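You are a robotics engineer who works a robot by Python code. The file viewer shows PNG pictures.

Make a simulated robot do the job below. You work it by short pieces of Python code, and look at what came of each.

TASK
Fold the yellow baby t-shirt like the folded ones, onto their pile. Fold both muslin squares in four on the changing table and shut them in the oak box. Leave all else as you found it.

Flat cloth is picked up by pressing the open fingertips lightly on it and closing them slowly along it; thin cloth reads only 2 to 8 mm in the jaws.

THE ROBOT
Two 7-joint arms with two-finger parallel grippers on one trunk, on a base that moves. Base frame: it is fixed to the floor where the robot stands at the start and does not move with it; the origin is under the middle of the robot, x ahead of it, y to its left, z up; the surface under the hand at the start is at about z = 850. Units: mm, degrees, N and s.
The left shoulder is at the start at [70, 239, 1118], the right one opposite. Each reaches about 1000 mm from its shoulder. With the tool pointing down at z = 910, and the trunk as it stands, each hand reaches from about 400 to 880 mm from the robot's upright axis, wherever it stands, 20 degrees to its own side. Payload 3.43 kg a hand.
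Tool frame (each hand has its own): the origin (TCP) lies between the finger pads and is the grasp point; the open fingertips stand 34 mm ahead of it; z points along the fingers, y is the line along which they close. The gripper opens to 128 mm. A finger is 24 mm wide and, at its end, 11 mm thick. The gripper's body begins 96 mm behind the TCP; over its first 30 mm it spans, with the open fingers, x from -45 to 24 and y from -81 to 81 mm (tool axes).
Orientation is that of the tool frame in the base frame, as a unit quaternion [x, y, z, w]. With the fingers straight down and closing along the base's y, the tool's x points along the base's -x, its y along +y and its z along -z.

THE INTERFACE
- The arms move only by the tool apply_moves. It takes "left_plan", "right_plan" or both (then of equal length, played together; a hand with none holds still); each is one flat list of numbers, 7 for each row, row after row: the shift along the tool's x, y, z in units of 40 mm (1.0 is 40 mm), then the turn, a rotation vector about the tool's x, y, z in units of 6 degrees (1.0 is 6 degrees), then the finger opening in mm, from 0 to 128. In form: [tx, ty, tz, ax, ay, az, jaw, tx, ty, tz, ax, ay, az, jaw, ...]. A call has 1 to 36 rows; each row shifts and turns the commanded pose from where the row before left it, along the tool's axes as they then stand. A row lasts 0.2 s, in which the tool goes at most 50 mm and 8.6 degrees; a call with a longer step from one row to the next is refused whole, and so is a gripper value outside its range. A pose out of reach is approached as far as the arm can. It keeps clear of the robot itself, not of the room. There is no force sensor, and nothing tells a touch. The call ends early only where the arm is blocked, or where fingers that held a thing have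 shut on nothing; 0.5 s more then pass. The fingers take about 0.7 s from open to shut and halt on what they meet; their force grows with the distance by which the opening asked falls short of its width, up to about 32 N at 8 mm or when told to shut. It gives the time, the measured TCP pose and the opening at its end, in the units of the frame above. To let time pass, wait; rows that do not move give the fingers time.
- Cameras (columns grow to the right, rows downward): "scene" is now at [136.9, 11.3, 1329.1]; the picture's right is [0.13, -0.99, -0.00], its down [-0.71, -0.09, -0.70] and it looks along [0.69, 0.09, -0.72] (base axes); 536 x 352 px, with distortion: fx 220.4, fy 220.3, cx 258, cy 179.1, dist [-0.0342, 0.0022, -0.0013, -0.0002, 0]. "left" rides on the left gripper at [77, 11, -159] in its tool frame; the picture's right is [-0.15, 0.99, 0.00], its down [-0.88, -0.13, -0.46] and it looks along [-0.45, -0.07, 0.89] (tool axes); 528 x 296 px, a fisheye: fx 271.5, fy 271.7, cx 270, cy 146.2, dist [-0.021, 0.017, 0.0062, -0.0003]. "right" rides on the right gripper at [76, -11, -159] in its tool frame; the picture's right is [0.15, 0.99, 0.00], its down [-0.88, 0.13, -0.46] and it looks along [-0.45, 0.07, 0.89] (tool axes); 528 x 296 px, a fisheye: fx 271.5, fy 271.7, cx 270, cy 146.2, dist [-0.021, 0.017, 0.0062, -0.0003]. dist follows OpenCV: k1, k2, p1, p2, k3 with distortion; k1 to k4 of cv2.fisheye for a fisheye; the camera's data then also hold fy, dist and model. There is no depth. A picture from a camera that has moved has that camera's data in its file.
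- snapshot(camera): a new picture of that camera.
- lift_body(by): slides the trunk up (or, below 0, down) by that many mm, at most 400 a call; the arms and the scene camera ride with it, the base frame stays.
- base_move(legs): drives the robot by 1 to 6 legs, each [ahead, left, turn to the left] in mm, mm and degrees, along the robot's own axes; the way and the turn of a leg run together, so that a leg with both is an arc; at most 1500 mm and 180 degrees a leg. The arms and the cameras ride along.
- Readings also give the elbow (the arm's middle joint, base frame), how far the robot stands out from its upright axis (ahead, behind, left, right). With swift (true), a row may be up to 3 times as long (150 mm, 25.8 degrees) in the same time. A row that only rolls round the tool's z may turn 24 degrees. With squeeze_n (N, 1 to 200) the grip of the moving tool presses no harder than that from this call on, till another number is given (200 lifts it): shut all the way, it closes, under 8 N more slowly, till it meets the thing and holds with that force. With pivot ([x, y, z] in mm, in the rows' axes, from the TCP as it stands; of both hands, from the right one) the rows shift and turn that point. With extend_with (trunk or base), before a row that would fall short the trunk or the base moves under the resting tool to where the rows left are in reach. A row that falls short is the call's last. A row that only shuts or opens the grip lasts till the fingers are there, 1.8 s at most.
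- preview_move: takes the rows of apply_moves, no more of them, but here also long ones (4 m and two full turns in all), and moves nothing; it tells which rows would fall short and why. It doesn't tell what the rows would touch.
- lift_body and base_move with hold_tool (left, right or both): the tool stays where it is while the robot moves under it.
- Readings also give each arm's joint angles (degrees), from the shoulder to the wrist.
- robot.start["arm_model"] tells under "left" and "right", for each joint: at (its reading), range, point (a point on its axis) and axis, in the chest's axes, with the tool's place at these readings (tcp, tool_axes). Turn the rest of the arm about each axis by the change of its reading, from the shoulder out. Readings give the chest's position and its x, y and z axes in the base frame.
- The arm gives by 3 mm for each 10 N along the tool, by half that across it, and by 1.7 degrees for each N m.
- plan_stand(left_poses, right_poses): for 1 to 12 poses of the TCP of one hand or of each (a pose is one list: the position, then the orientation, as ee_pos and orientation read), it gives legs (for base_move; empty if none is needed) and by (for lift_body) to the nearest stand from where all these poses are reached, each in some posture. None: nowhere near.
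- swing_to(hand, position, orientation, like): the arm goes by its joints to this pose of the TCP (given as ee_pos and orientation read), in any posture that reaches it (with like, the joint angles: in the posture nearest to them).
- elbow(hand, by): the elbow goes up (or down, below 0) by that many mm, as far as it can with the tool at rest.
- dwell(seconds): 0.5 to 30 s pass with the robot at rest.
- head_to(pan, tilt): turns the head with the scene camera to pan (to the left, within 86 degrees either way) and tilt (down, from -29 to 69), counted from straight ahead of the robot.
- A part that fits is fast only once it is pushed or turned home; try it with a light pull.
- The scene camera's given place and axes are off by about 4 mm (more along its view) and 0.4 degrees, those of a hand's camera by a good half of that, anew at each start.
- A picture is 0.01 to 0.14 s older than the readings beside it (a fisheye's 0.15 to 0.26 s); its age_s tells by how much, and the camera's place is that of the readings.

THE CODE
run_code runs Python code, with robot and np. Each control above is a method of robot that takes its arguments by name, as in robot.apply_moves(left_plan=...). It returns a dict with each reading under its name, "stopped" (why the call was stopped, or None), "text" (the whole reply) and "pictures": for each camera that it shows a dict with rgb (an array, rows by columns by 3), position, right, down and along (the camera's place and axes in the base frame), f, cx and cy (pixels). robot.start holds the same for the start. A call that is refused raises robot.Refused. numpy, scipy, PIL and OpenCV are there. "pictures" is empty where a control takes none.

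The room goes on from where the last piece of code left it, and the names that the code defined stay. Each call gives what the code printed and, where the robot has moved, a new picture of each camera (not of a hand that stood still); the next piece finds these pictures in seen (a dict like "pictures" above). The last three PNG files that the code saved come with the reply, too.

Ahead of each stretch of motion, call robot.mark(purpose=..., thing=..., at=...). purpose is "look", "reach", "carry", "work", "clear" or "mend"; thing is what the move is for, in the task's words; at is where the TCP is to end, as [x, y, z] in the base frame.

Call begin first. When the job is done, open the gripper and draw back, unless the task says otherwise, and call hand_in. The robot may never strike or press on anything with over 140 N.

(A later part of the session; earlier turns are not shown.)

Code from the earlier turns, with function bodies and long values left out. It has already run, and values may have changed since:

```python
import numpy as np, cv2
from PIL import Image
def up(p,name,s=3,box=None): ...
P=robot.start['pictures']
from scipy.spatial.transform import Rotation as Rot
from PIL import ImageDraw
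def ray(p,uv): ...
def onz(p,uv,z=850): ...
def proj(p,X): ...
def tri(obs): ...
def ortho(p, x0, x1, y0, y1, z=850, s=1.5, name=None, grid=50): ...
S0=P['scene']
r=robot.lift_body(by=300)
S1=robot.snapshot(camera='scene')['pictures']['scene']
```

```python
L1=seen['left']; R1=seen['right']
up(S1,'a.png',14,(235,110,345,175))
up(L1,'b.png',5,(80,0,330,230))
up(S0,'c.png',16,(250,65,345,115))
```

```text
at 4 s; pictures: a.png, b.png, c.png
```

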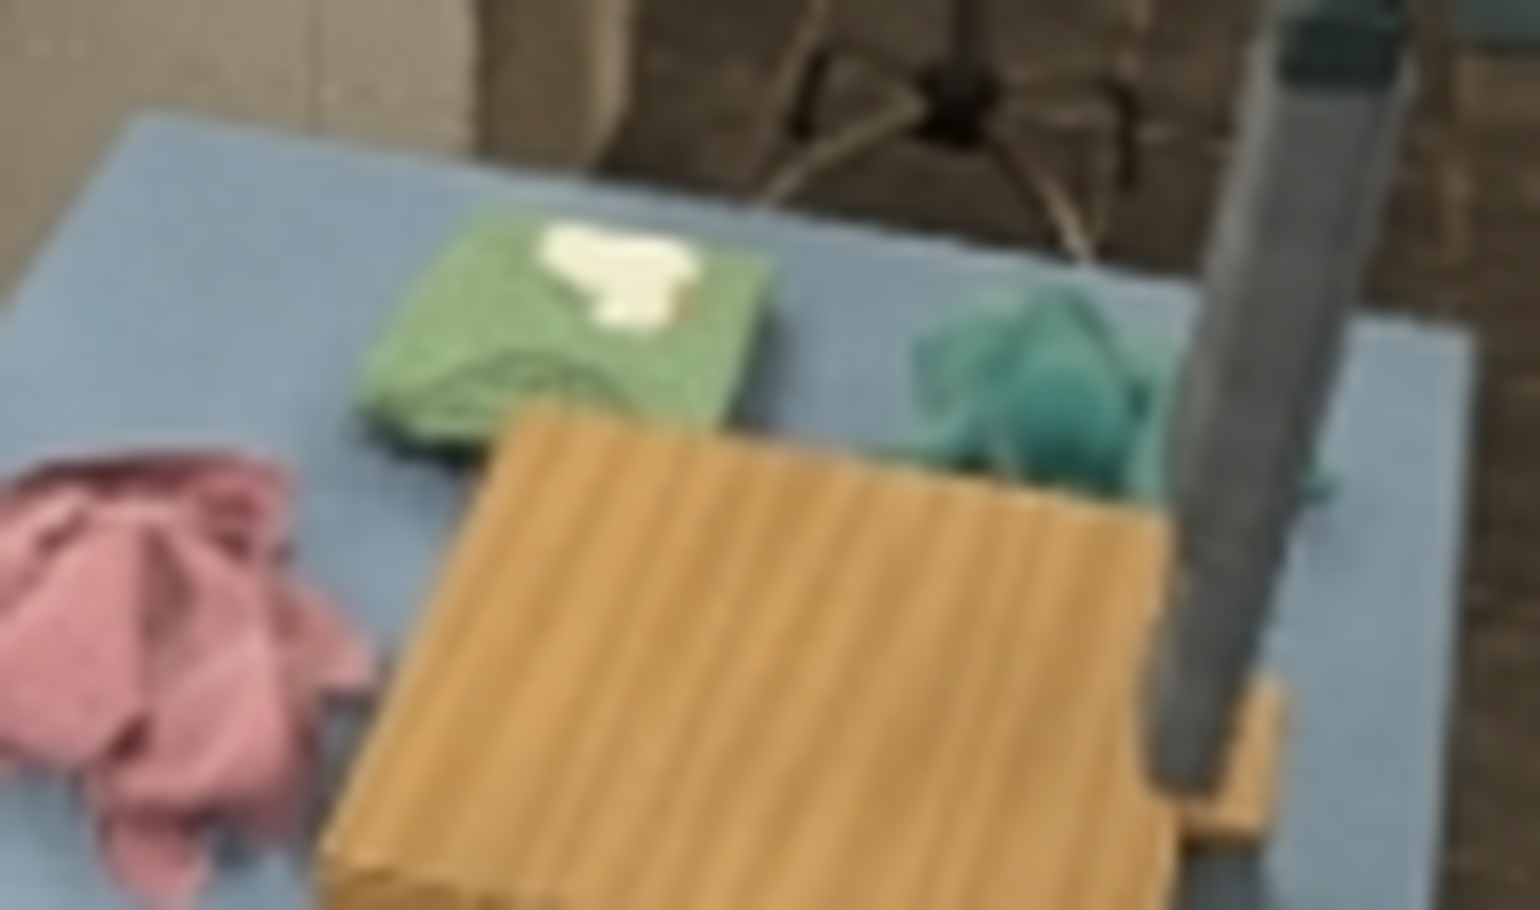

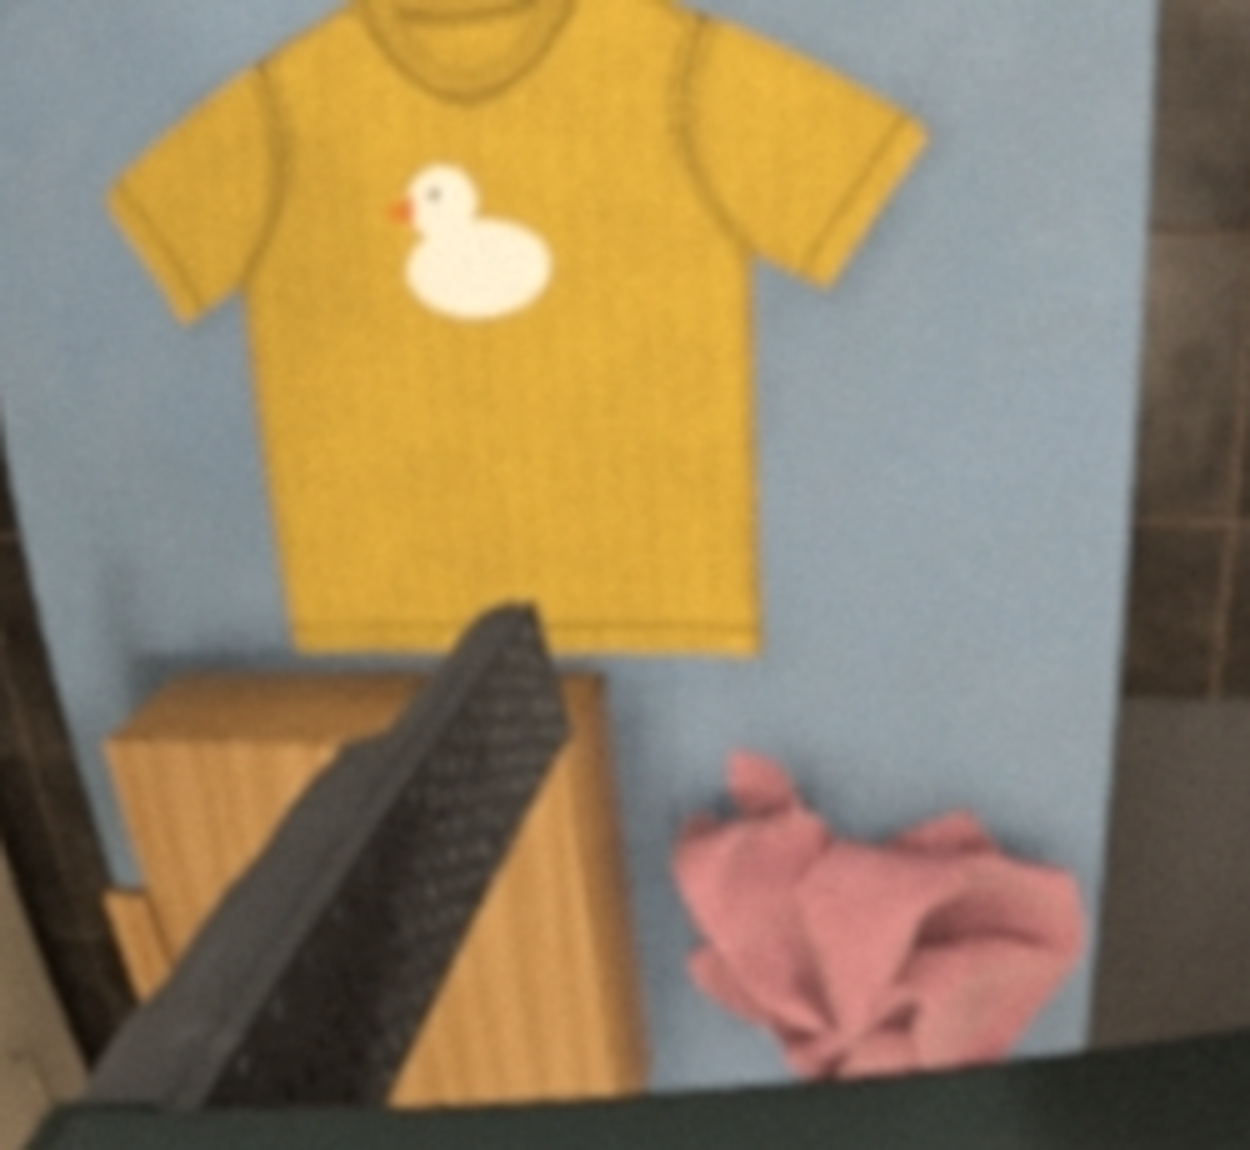

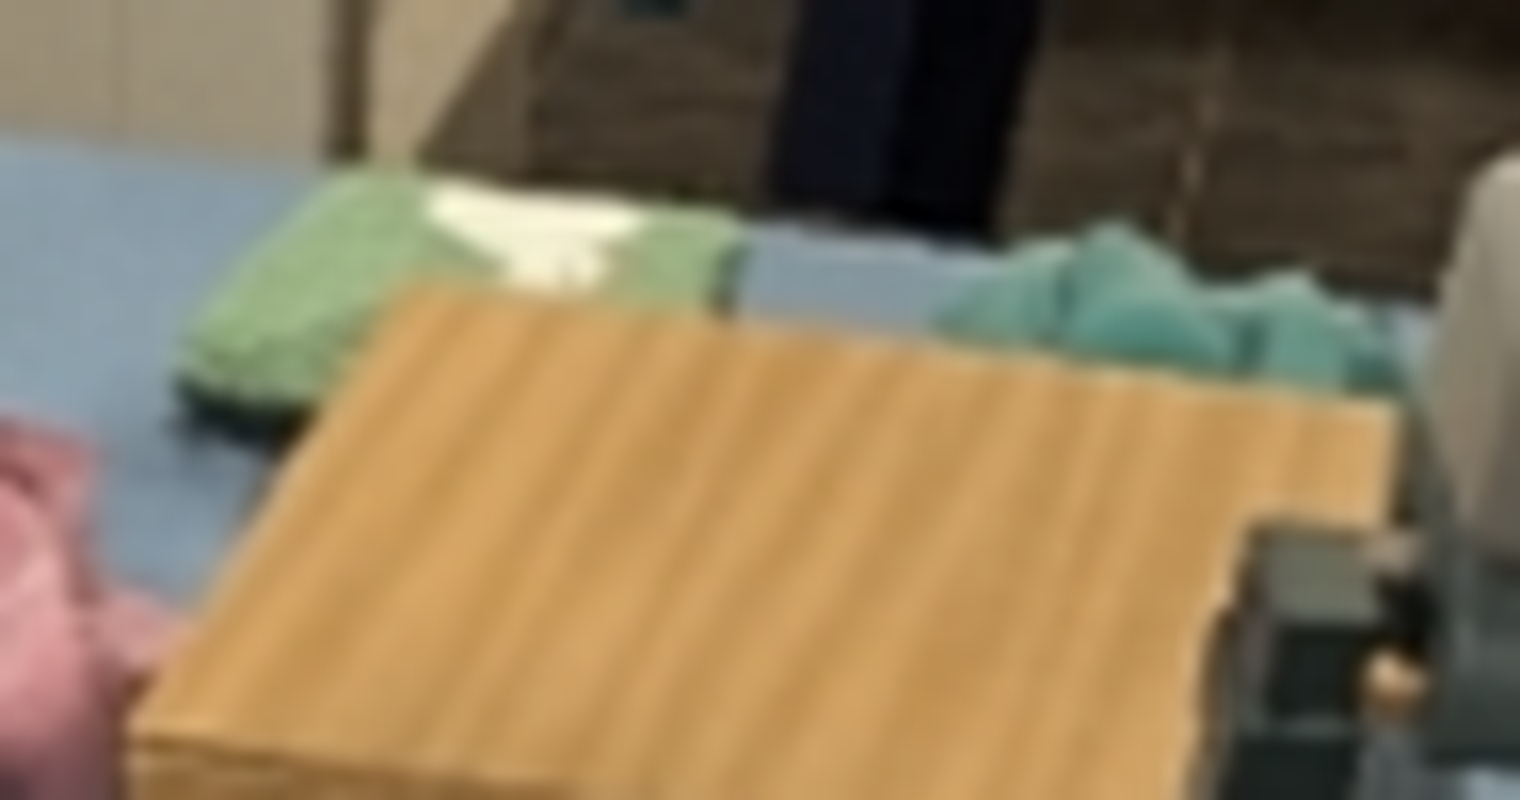

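```python
robot.mark(purpose="look",thing="the floor beside the changing table",at=[504,-142,1353])
r=robot.head_to(pan=-86,tilt=48)
S2=robot.snapshot(camera='scene')['pictures']['scene']
up(S2,'a.png',2.5)
ortho(S2,-1600,1600,-1800,600,z=0,s=0.35,name='b.png',grid=200)
```

```text
at 6 s; pictures: scene, a.png, b.png
```

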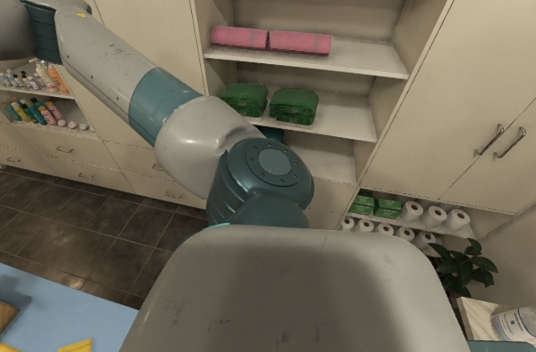

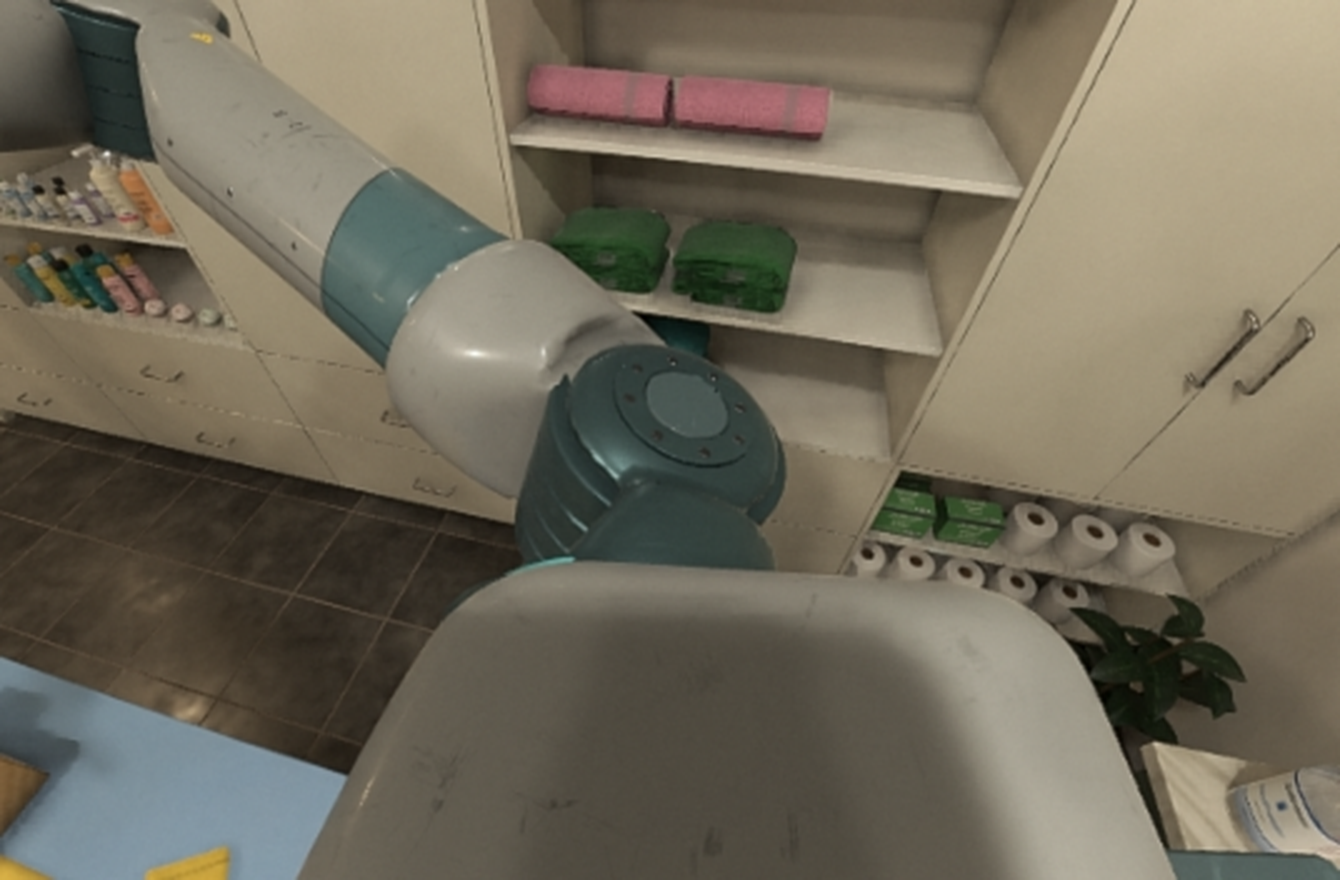

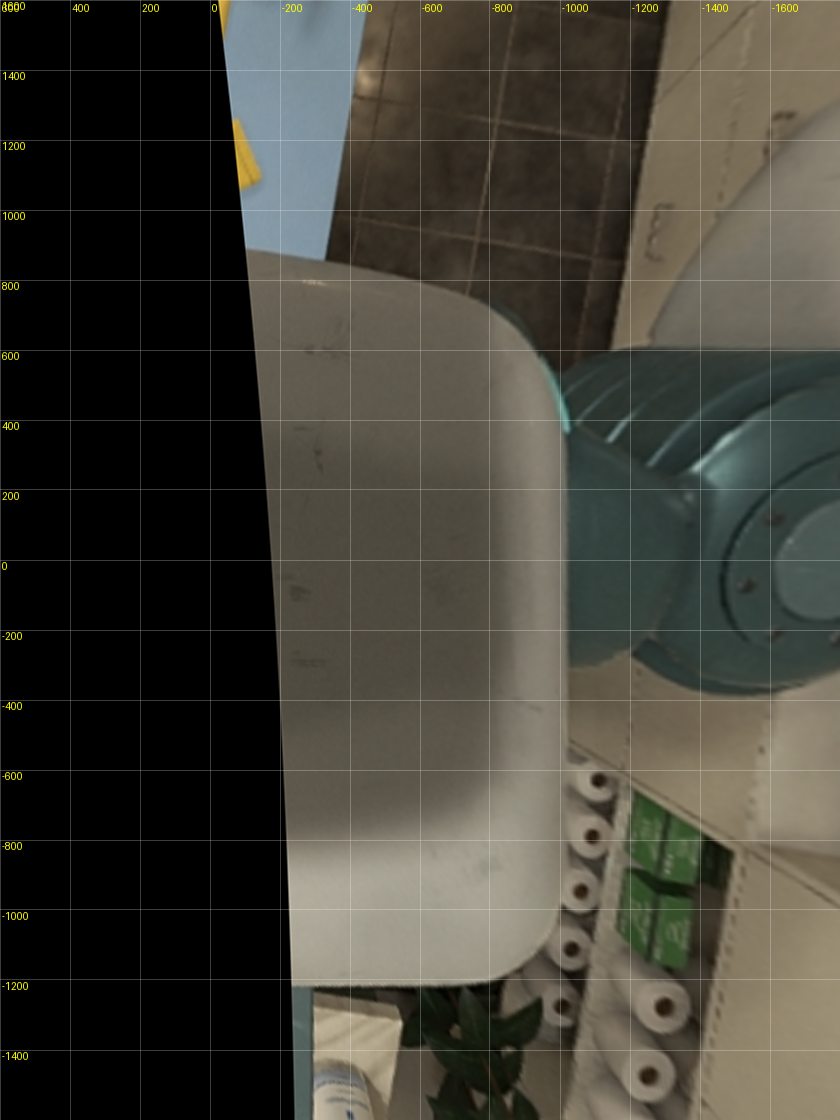

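```python
ortho(R1,-600,1600,-1500,900,z=0,s=0.45,name='a.png',grid=200)
# height of the shirt plane by matching ortho views
def ymask(im):
    im=im.astype(float); return np.clip((im[...,0]-im[...,2])/(im.sum(2)+1)*4,0,1)
def duck(p,z):
    im=ortho(p,560,700,30,170,z=z,s=2).astype(float)
    m=np.clip((im[...,2]/im[...,0].clip(1)-0.45)/0.3,0,1)*(im[...,0]>150)
    ii,jj=np.indices(m.shape)
    return np.array([700-((ii*m).sum()/m.sum()+.5)/2,170-((jj*m).sum()/m.sum()+.5)/2,z])
obs=[(p,proj(p,duck(p,850))[0]) for p in (S0,S1,P['left'],L1)]
print([duck(p,850).round(1) for p in (S0,S1,P['left'],L1)])
print(tri(obs))
ortho(S1,400,950,-200,400,s=2.2,name='b.png',grid=50)
ortho(R1,300,950,-250,500,s=1.8,name='c.png',grid=50)
```

```text
[array([631.9,  93.7, 850. ]), array([630.4,  95.6, 850. ]), array([630.1,  89.3, 850. ]), array([628.5,  90.6, 850. ])]
(array([628.39525518,  93.33335903, 854.46125843]), [array([-0.1, -0.2]), array([ 0.5, -0.1]), array([ 0.2, -1. ]), array([ 0.4, -0.1])])
at 6 s; pictures: a.png, b.png, c.png
```

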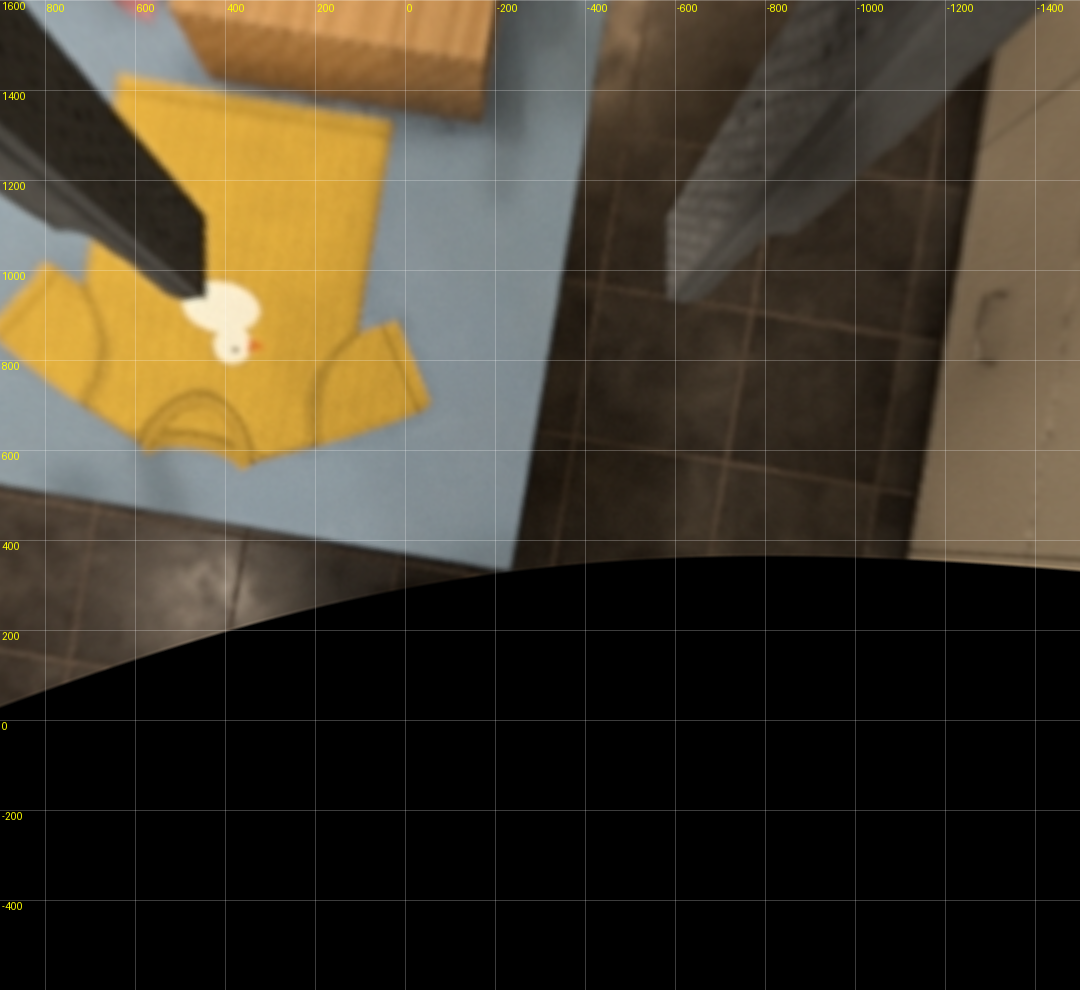

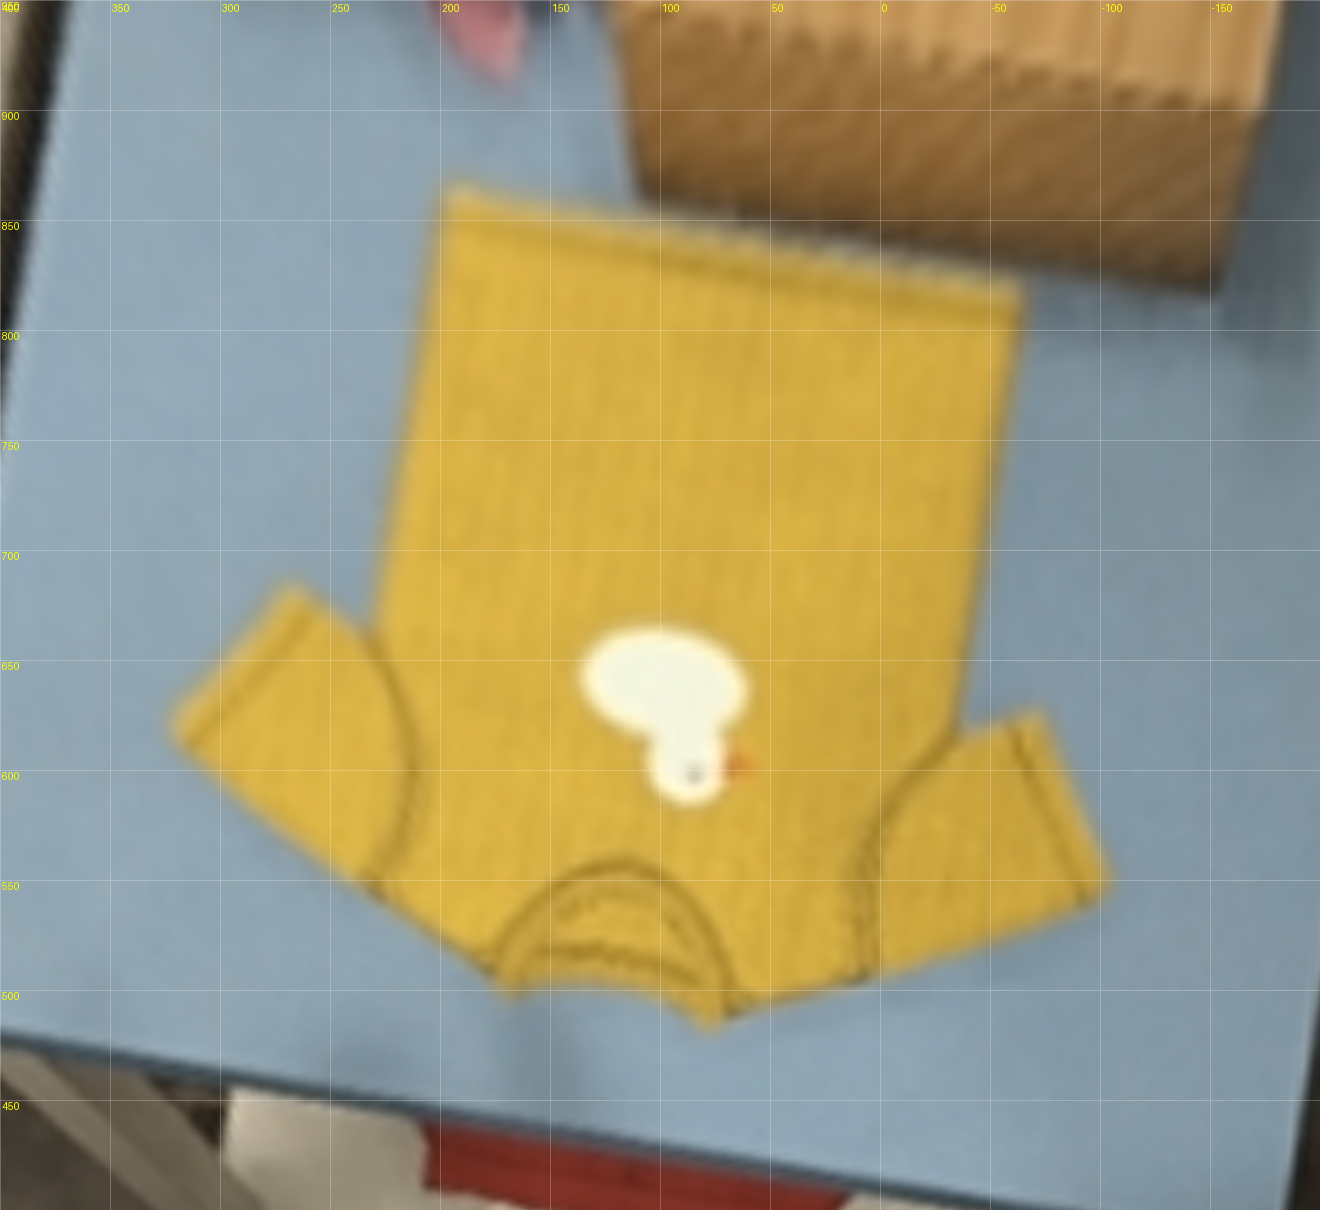

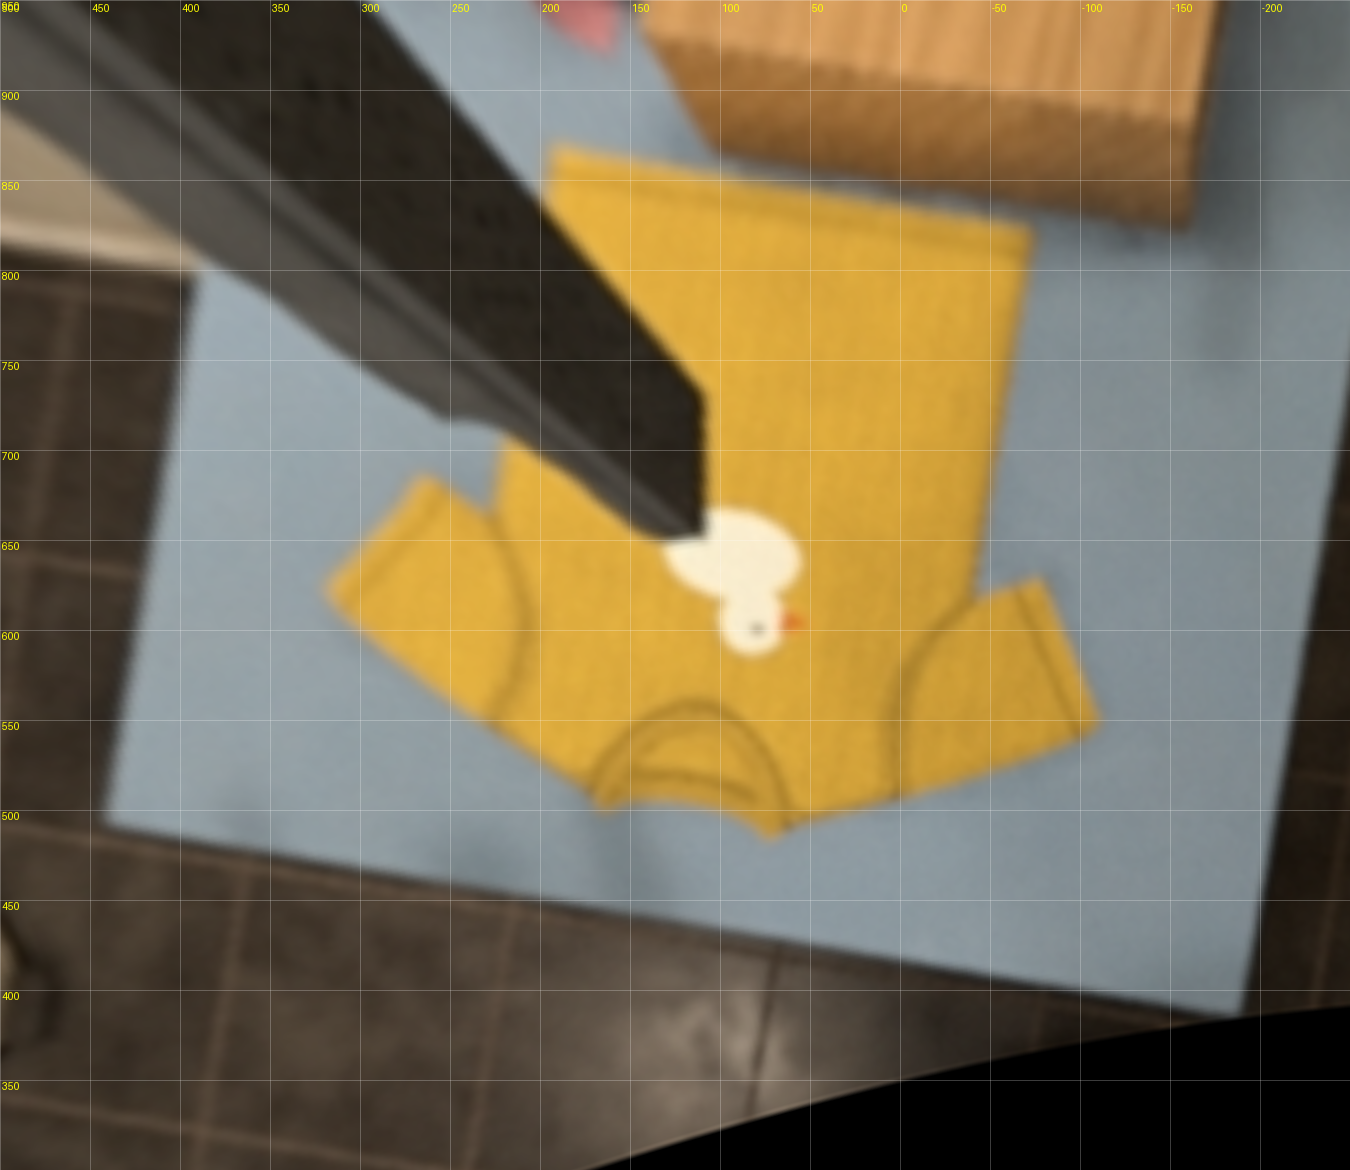

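```python
r=robot.head_to(pan=-30,tilt=62)
S3=robot.snapshot(camera='scene')['pictures']['scene']
up(S3,'a.png',2.5)
ortho(S3,-800,1400,-1500,700,z=0,s=0.45,name='b.png',grid=200)
```

```text
at 8 s; pictures: scene, a.png, b.png
```

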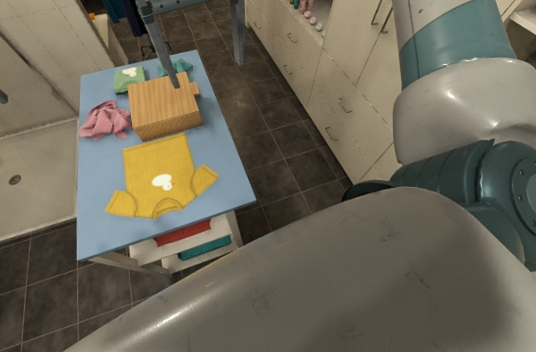

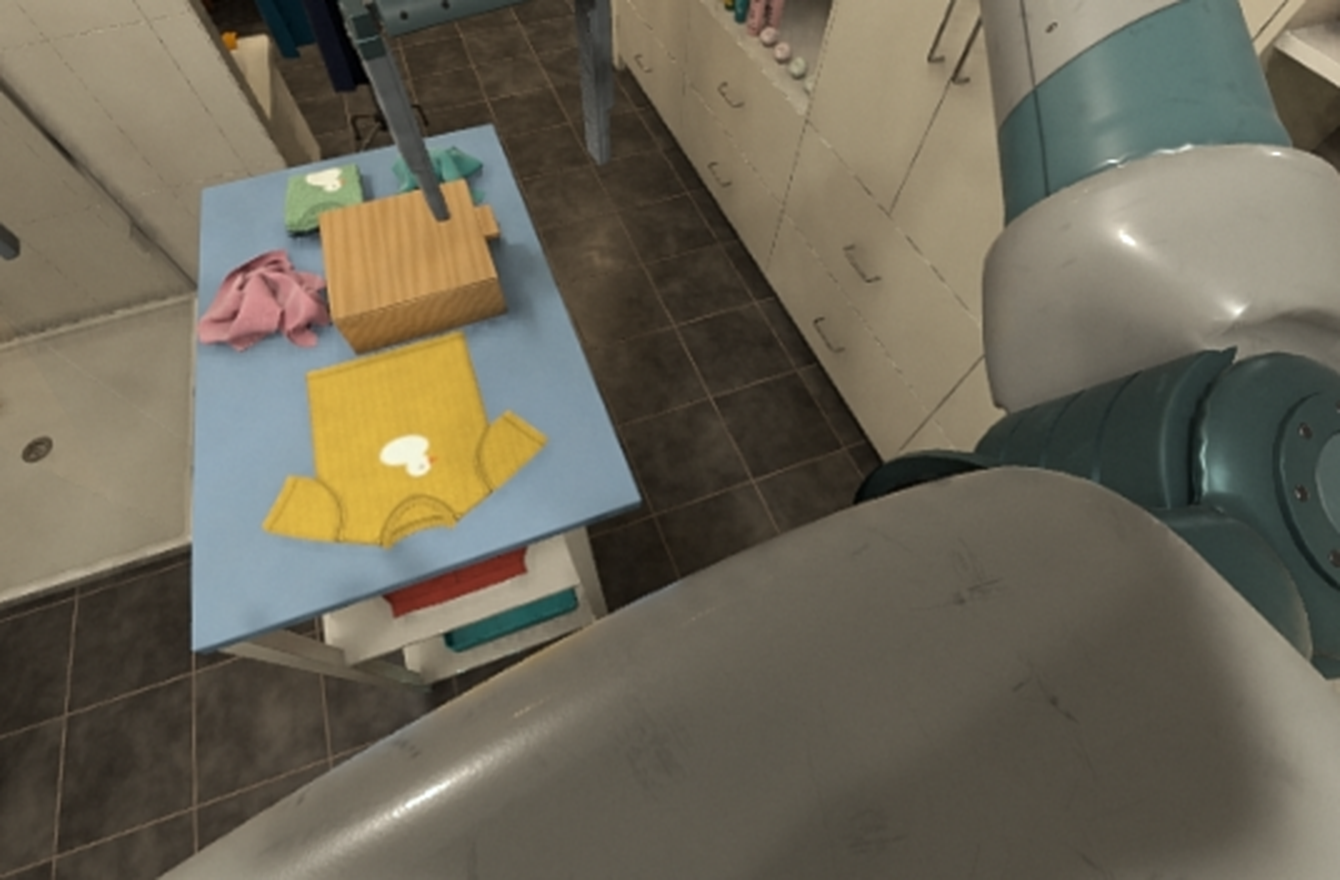

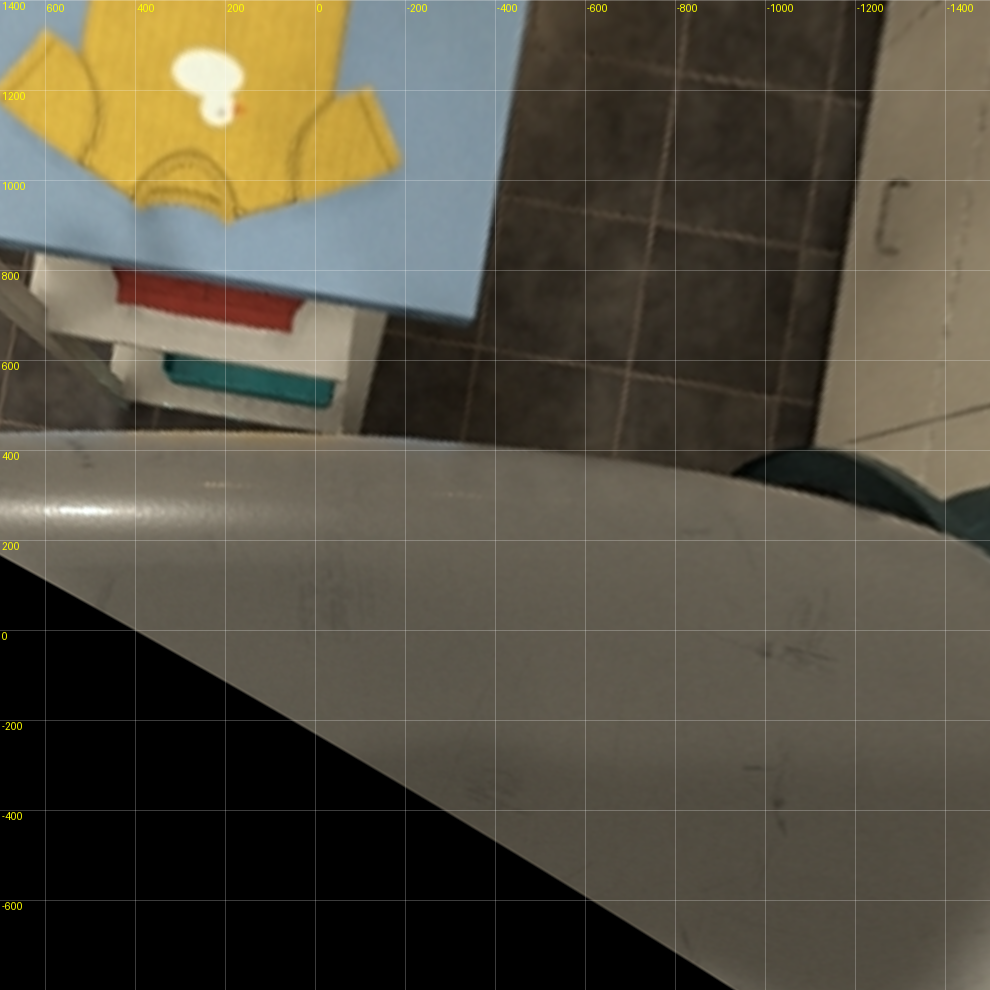

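```python
TA=np.radians(-9.6); TO=np.array([384.,-186.,0])
RT=Rot.from_euler('z',TA).as_matrix()
def T2B(X): return np.array(X,float)@RT.T+TO
def B2T(X): return (np.array(X,float)-TO)@RT
def camT(p):
    q=dict(p); q['position']=B2T(p['position'])
    for k in('right','down','along'): q[k]=np.array(p[k])@RT
    return q
def baseT(r):
    x,y,h=r['robot x, y, heading']; q=B2T([x,y,0]); return np.array([q[0],q[1],h-np.degrees(TA)])
def leg(a,b):
    th=np.radians(b[2]-a[2]); h=np.radians(a[2])
    d=np.array([[np.cos(h),np.sin(h)],[-np.sin(h),np.cos(h)]])@(np.array(b[:2],float)-np.array(a[:2],float))
    if abs(th)>1e-4:
        V=np.array([[np.sin(th),-(1-np.cos(th))],[1-np.cos(th),np.sin(th)]])/th; d=np.linalg.solve(V,d)
    return [float(d[0]),float(d[1]),float(np.degrees(th))]
b0=baseT(r); print(b0)
legs=[leg(b0,[30,-390,90]),leg([30,-390,90],[235,-340,90])]; print(legs)
robot.mark(purpose="reach",thing="yellow baby t-shirt",at=T2B([376,164,1353]).tolist())
robot.head_to(pan=-12,tilt=50)
r=robot.base_move(legs=legs); print(r['text']); print(baseT(r))
```

```text
[-409.75527996  118.82971239    9.6       ]
[[-113.91777293661846, -722.1166171318733, 80.4], [50.000000000000014, -205.0, 0.0]]
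t: 15.4
left_ee_pos: [352.5, 152.0, 1330.1]
left_orientation: [-0.651, 0.759, -0.001, -0.001]
left_finger_gap: 128.0
left_joint angles: [108.6, 42.6, -97.5, 81.7, 102.7, -97.1, 39.0]
left_elbow: [128.0, -102.0, 1521.0]
right_ee_pos: [784.0, -88.3, 1354.4]
right_orientation: [-0.651, 0.759, 0.0, 0.0]
right_finger_gap: 128.0
right_joint angles: [109.1, 36.1, -85.7, 115.2, -69.6, 97.1, -98.9]
right_elbow: [1092.0, -225.0, 1539.0]
trunk travel left (down, up): [-898.0, 42.0]
robot x, y, heading: [569.3, -561.4, 81.6]
stands out: [730.0, 300.0, 580.0, 530.0]
chest position: [568.4, -558.7, 1417.3]
chest axes: [[0.1507, 0.9886, -0.0041], [-0.9886, 0.1507, -0.001], [-0.0004, 0.0042, 1.0]]
head pan, tilt: [-12.0, 50.0]
cut short: leg 1
[ 245.31005319 -339.24066355   91.2       ]
at 15 s; pictures: scene, right, left
```

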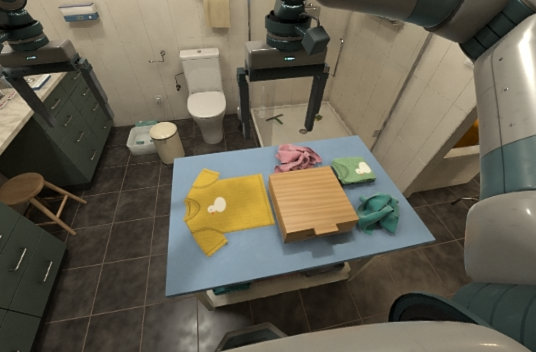

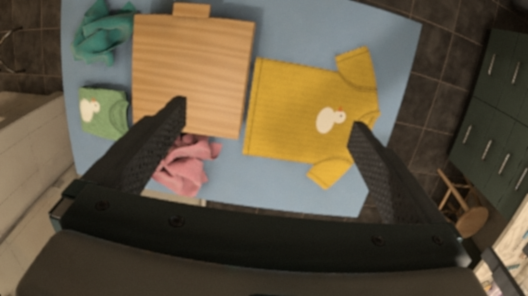

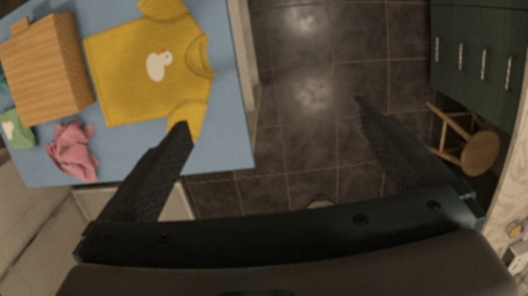

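```python
print(r['stopped'])
def oT(p,u0,u1,v0,v1,z=850,s=1.5,name=None,grid=50,marks=None):
    q=camT(p)
    H=int((v1-v0)*s); W=int((u1-u0)*s)
    VV,UU=np.meshgrid(v1-(np.arange(H)+.5)/s,u0+(np.arange(W)+.5)/s,indexing='ij')
    uv=proj(q,np.stack([UU.ravel(),VV.ravel(),np.full(UU.size,z)],1)).astype(np.float32)
    im=cv2.remap(np.asarray(p['rgb']).astype(np.uint8),uv[:,0].reshape(H,W),uv[:,1].reshape(H,W),cv2.INTER_CUBIC)
    if name:
        I=Image.fromarray(im); d=ImageDraw.Draw(I,'RGBA')
        if grid:
            for x in range(int(np.ceil(u0/grid))*grid,int(u1)+1,grid):
                d.line([((x-u0)*s,0),((x-u0)*s,H)],fill=(255,255,255,55)); d.text(((x-u0)*s+2,2),str(x),fill=(255,0,0,255),font_size=14)
            for y in range(int(np.ceil(v0/grid))*grid,int(v1)+1,grid):
                d.line([(0,(v1-y)*s),(W,(v1-y)*s)],fill=(255,255,255,55)); d.text((2,(v1-y)*s),str(y),fill=(255,0,0,255),font_size=14)
        for m in (marks or []):
            x=(m[0]-u0)*s; y=(v1-m[1])*s; d.ellipse([x-4,y-4,x+4,y+4],outline=(255,0,0,255))
        I.save(name)
    return im
S4,R4,L4=seen['scene'],seen['right'],seen['left']
oT(S4,-50,1030,-50,680,s=1.4,name='a.png')
oT(R4,-50,1030,-50,680,s=1.4,name='b.png')
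up(R4,'c.png',7,(60,0,260,200))
```

```text
None
at 15 s; pictures: a.png, b.png, c.png
```

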